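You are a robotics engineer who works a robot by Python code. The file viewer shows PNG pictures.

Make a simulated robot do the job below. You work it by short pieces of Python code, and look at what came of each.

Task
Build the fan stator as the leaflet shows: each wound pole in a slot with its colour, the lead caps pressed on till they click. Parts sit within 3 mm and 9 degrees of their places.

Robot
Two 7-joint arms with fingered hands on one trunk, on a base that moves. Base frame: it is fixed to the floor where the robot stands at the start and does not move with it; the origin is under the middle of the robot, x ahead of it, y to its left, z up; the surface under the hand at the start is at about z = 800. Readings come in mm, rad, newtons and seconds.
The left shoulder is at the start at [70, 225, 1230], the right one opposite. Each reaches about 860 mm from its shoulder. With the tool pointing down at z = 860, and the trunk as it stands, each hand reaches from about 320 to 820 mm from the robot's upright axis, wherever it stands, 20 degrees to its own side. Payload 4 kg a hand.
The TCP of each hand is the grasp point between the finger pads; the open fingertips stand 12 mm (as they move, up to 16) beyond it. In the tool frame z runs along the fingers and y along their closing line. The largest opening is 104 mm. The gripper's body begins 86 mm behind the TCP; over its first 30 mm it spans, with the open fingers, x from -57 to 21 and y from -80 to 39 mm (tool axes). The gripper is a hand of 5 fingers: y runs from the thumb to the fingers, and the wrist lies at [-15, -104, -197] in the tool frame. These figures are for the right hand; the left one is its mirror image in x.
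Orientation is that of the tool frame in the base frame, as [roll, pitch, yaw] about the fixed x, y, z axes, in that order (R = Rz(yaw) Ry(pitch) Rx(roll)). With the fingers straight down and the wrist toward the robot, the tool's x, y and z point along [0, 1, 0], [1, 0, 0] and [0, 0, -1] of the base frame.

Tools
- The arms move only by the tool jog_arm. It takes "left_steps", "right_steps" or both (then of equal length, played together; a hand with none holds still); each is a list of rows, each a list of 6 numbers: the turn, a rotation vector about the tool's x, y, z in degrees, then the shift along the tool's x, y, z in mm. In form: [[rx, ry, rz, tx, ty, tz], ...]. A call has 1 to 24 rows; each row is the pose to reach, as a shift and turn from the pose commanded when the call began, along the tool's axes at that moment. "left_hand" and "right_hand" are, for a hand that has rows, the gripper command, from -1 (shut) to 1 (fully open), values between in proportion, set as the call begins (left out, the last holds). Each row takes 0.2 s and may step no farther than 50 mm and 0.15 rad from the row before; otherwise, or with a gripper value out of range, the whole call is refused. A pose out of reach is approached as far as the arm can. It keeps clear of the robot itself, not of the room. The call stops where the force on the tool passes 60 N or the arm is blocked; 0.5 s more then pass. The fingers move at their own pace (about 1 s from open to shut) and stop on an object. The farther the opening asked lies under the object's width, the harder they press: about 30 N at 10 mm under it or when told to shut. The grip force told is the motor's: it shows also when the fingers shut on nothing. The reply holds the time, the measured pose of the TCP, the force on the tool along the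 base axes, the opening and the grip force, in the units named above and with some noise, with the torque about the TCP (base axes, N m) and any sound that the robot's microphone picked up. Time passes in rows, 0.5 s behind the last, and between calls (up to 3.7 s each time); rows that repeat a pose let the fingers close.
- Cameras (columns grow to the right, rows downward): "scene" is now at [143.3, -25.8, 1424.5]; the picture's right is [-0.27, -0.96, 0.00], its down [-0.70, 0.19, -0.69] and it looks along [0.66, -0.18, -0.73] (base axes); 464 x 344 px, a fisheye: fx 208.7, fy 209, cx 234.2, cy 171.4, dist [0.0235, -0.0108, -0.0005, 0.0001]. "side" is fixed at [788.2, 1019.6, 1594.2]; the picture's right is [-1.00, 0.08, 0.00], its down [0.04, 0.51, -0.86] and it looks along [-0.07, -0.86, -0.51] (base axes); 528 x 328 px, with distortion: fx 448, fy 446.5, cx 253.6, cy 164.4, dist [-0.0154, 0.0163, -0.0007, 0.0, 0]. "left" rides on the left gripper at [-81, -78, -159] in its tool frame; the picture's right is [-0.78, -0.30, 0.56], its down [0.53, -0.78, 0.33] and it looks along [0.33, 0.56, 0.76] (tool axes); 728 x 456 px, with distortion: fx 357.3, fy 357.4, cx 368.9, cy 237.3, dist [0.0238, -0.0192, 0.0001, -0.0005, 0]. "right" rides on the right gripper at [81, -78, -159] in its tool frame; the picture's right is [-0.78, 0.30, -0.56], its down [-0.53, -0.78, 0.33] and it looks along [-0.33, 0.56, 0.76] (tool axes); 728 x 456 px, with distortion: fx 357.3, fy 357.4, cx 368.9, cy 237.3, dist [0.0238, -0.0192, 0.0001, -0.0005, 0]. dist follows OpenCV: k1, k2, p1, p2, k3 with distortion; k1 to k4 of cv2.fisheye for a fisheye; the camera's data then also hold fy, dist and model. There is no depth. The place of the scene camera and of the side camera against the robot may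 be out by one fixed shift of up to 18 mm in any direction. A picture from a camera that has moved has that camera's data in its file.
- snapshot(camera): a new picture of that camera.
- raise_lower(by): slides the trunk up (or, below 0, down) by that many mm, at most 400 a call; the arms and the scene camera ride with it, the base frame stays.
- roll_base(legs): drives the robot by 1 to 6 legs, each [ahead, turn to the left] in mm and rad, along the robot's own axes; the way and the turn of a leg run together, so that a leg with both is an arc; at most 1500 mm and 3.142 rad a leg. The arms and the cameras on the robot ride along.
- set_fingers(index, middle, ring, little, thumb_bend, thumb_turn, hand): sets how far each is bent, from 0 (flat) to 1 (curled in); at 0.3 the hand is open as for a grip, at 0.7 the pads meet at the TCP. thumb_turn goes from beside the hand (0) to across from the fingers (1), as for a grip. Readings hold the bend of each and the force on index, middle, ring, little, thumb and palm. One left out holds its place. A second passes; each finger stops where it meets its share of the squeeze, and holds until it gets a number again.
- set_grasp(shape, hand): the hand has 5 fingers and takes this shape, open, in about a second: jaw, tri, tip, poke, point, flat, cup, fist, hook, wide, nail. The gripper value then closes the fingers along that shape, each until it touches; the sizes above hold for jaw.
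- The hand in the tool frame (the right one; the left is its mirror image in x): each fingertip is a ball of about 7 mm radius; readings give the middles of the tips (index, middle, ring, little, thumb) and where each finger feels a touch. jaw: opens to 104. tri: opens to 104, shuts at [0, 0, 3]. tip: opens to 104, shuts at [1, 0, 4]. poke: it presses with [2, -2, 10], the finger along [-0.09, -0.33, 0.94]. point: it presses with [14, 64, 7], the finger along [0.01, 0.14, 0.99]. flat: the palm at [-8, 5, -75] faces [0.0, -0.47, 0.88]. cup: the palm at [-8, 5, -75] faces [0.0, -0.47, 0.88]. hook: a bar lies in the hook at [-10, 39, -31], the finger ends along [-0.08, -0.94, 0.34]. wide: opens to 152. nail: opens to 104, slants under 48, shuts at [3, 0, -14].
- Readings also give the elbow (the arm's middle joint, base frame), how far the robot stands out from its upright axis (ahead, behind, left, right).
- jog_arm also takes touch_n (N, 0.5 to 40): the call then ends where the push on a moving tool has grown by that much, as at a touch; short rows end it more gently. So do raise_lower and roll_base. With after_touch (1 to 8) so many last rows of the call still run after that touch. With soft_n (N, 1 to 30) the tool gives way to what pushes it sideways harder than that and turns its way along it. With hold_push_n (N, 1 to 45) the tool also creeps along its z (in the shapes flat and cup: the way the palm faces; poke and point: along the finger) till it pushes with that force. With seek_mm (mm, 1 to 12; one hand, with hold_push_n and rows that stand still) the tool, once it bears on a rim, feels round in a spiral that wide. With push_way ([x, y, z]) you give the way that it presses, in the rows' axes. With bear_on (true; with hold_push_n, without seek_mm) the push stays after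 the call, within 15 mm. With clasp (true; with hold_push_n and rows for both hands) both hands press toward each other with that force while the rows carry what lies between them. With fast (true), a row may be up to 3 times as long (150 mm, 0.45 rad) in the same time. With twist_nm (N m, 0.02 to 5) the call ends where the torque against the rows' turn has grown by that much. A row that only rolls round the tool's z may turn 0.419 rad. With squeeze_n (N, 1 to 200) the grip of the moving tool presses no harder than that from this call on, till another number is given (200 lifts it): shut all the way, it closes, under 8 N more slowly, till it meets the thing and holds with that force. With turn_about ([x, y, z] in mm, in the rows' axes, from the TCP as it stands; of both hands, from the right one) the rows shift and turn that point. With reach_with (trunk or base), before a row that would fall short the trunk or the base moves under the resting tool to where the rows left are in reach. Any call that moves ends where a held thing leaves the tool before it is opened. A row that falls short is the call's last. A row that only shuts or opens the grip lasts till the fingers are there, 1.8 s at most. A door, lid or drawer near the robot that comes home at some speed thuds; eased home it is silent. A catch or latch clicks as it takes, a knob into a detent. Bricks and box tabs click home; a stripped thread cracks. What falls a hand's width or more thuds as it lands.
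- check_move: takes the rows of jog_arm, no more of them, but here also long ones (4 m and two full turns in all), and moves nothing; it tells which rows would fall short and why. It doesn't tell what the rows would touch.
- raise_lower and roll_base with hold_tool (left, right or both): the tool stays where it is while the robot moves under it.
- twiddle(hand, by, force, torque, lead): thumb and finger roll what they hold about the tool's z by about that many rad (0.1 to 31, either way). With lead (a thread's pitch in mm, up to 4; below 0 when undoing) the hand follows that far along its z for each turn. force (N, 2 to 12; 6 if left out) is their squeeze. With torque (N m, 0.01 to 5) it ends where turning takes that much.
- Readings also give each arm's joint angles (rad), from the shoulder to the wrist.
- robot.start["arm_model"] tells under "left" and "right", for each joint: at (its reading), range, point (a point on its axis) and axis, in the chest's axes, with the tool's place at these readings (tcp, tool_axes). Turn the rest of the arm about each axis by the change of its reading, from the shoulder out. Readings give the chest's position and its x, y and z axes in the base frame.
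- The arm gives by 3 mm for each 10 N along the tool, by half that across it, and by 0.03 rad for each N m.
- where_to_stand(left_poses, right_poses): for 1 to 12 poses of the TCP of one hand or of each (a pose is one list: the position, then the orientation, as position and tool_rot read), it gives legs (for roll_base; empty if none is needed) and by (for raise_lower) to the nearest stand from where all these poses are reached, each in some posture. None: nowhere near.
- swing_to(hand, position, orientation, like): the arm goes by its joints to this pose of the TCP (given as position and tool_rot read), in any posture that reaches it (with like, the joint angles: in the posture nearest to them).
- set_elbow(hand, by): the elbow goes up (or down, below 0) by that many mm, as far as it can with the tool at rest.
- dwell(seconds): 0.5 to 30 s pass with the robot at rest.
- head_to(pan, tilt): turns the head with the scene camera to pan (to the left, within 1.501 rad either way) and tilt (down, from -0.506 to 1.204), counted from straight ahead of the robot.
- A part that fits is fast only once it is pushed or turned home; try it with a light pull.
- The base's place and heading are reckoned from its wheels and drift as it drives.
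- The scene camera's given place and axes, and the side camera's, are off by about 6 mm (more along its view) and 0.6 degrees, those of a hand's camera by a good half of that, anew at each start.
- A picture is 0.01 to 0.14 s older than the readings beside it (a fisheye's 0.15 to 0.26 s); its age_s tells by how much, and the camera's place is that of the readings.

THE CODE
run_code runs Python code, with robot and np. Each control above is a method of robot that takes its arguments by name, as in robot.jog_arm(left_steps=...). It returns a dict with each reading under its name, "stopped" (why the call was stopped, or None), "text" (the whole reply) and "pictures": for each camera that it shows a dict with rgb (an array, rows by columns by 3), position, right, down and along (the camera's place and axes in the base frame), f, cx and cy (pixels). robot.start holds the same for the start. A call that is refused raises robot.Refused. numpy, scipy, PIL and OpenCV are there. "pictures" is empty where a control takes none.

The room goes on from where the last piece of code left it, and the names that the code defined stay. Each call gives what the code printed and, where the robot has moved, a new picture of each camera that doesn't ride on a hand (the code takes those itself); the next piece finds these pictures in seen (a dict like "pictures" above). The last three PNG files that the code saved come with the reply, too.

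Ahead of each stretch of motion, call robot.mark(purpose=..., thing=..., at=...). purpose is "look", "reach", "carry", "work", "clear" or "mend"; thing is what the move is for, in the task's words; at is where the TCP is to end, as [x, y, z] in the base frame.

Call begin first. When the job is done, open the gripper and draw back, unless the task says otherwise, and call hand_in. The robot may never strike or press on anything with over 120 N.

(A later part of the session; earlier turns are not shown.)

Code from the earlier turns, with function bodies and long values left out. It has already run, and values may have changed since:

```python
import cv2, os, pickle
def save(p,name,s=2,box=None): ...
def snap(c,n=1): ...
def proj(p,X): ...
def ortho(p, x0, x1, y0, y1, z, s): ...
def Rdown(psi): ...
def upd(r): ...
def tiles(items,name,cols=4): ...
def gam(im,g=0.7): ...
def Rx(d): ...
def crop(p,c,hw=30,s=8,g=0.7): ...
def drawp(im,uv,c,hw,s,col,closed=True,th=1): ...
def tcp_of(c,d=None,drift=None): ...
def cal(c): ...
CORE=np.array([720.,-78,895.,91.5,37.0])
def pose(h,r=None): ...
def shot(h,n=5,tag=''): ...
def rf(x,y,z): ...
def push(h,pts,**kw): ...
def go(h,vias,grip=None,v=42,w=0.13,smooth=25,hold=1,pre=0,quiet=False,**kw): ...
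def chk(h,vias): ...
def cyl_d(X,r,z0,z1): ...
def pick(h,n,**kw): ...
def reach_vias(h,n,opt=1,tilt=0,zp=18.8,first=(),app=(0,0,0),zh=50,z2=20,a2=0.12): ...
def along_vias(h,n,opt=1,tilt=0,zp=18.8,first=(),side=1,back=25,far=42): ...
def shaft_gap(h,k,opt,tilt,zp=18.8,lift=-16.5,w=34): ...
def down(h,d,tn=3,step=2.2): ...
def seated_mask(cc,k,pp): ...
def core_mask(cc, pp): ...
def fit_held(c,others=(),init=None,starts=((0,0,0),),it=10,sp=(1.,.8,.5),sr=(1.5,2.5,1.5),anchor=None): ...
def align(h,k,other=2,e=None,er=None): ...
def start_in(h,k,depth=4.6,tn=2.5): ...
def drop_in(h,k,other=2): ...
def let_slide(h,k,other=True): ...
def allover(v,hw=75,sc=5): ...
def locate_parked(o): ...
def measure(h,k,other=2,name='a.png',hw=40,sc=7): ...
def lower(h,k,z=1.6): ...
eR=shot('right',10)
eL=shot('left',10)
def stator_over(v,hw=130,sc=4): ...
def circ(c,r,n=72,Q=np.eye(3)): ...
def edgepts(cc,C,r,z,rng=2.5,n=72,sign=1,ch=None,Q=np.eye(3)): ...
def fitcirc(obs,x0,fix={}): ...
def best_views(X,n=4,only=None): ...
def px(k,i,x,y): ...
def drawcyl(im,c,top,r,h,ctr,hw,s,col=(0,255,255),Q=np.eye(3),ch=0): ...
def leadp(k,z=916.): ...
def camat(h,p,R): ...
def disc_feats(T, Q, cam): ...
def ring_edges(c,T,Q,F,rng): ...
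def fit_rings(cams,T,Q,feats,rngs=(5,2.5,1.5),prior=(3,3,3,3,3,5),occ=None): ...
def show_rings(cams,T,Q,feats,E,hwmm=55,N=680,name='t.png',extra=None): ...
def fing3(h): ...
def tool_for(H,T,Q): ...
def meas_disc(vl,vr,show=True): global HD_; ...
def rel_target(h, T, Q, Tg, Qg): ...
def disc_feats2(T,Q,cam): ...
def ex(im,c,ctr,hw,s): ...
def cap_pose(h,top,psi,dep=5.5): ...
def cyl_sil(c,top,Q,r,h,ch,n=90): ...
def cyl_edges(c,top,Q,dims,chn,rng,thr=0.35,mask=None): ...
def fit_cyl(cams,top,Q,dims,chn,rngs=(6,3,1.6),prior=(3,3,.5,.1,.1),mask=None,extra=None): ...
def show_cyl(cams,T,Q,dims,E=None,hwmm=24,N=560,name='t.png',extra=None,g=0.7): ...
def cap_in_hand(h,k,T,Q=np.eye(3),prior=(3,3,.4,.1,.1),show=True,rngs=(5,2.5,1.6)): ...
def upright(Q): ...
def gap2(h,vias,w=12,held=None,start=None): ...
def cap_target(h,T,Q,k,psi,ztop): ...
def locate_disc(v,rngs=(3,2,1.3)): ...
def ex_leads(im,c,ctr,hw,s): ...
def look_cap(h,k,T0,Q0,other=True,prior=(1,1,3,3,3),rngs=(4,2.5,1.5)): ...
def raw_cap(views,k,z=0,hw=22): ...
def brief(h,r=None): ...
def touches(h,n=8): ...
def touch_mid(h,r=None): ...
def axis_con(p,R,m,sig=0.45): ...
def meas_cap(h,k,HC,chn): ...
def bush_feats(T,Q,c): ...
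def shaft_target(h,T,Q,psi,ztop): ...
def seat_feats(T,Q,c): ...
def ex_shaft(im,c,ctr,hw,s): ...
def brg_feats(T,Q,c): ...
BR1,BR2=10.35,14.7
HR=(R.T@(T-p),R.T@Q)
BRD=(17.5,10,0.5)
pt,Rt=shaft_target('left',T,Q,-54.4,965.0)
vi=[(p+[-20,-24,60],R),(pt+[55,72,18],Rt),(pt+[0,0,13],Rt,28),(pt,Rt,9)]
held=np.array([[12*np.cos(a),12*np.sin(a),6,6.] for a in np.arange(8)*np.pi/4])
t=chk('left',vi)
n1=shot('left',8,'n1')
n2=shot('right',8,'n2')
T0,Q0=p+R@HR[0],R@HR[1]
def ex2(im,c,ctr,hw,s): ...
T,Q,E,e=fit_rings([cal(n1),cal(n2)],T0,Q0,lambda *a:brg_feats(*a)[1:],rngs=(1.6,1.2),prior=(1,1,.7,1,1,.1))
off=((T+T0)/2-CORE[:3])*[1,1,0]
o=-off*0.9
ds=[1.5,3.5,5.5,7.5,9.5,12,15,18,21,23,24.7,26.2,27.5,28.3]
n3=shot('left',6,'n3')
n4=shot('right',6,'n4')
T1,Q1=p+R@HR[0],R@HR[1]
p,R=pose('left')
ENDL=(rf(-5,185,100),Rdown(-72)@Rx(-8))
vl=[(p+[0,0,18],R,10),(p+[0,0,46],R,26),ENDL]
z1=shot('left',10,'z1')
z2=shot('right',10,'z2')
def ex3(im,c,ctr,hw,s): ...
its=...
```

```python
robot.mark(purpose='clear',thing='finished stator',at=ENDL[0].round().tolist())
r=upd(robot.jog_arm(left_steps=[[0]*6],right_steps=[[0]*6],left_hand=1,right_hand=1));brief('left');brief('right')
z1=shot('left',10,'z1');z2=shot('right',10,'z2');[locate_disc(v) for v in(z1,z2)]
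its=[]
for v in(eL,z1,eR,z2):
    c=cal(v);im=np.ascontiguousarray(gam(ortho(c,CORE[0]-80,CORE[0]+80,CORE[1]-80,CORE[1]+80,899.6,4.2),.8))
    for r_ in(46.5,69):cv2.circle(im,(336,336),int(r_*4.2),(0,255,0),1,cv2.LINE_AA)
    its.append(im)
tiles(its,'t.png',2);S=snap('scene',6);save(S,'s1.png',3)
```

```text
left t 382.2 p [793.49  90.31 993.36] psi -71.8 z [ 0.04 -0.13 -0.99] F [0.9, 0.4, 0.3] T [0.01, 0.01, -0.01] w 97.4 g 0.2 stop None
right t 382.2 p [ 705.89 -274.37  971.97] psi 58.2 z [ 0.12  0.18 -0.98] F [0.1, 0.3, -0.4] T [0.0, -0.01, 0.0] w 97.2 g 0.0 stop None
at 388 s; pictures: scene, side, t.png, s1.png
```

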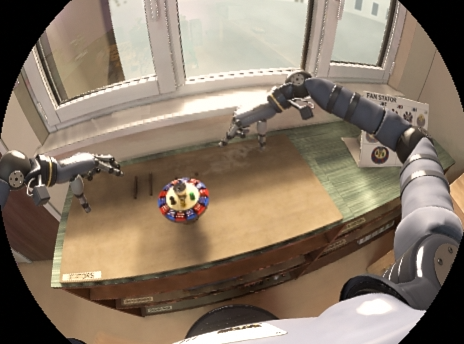

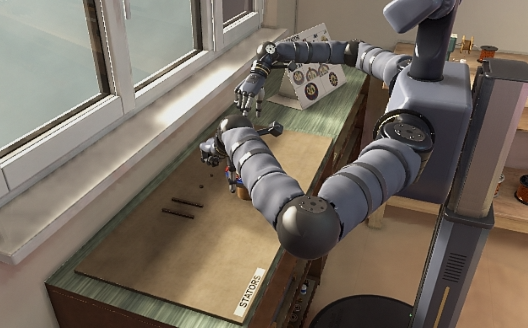

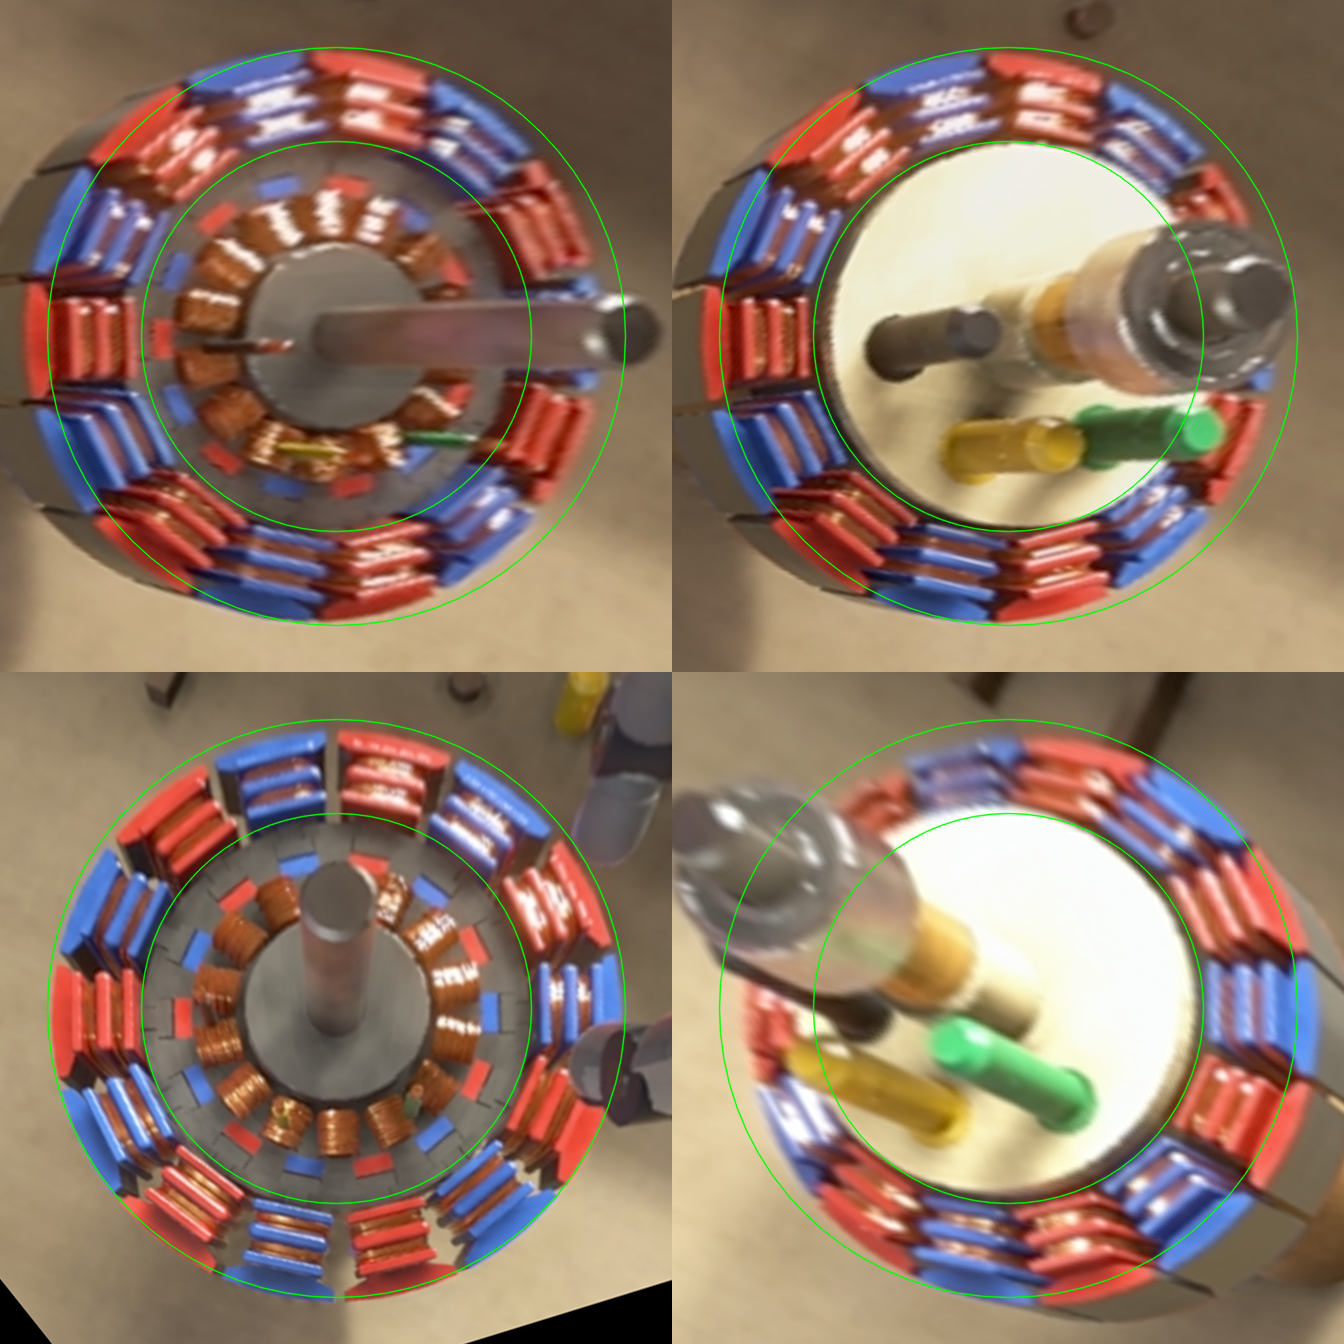

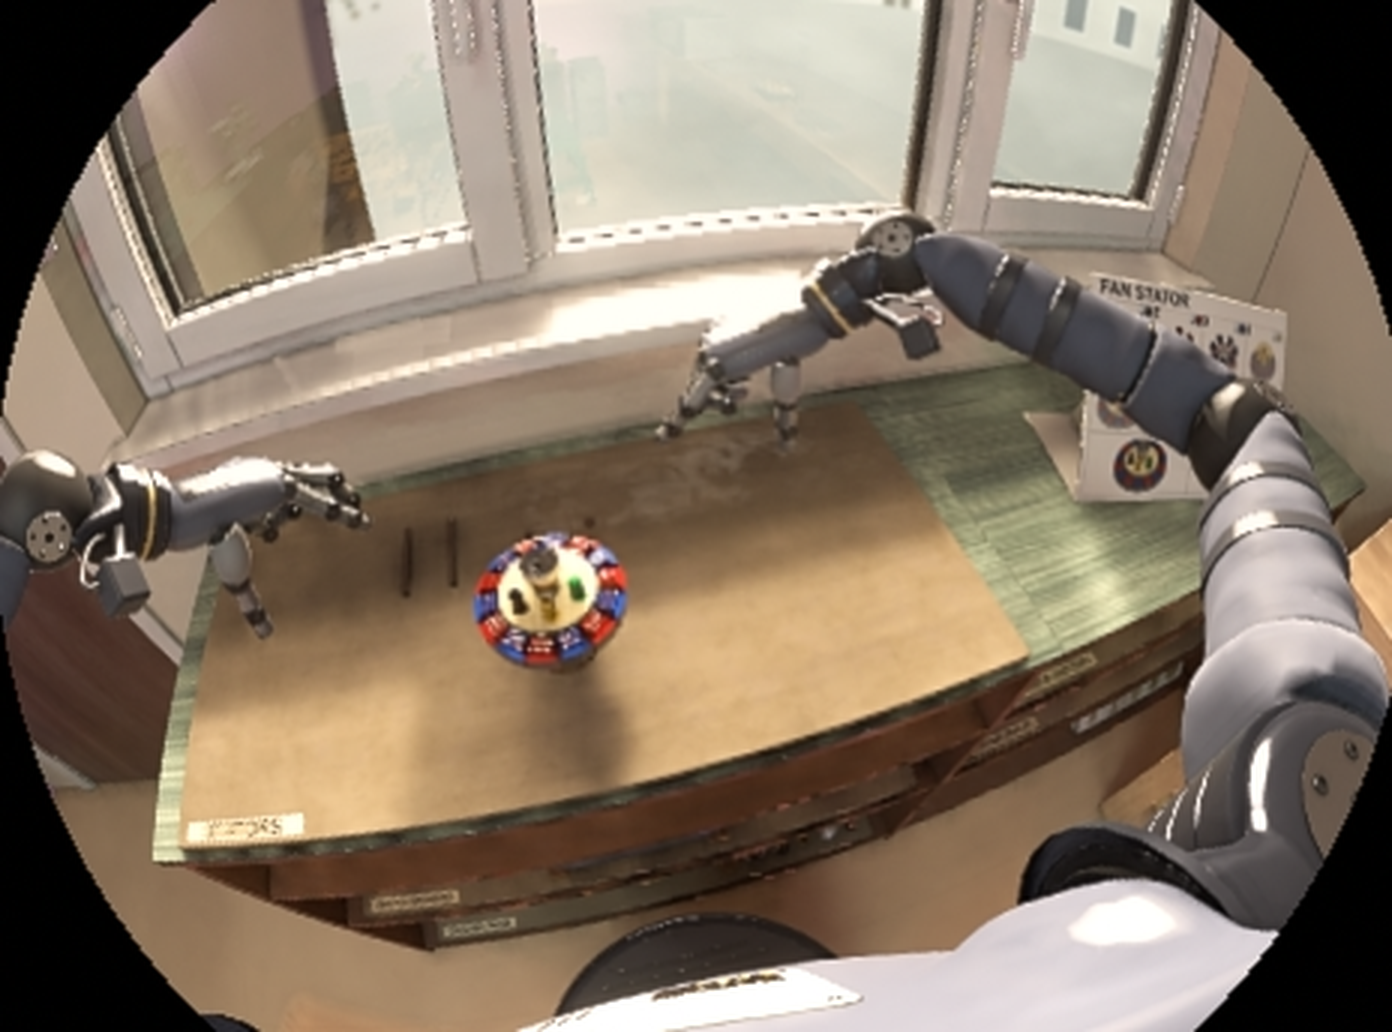

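Request:
hand_in()

```text
Handed in.
```

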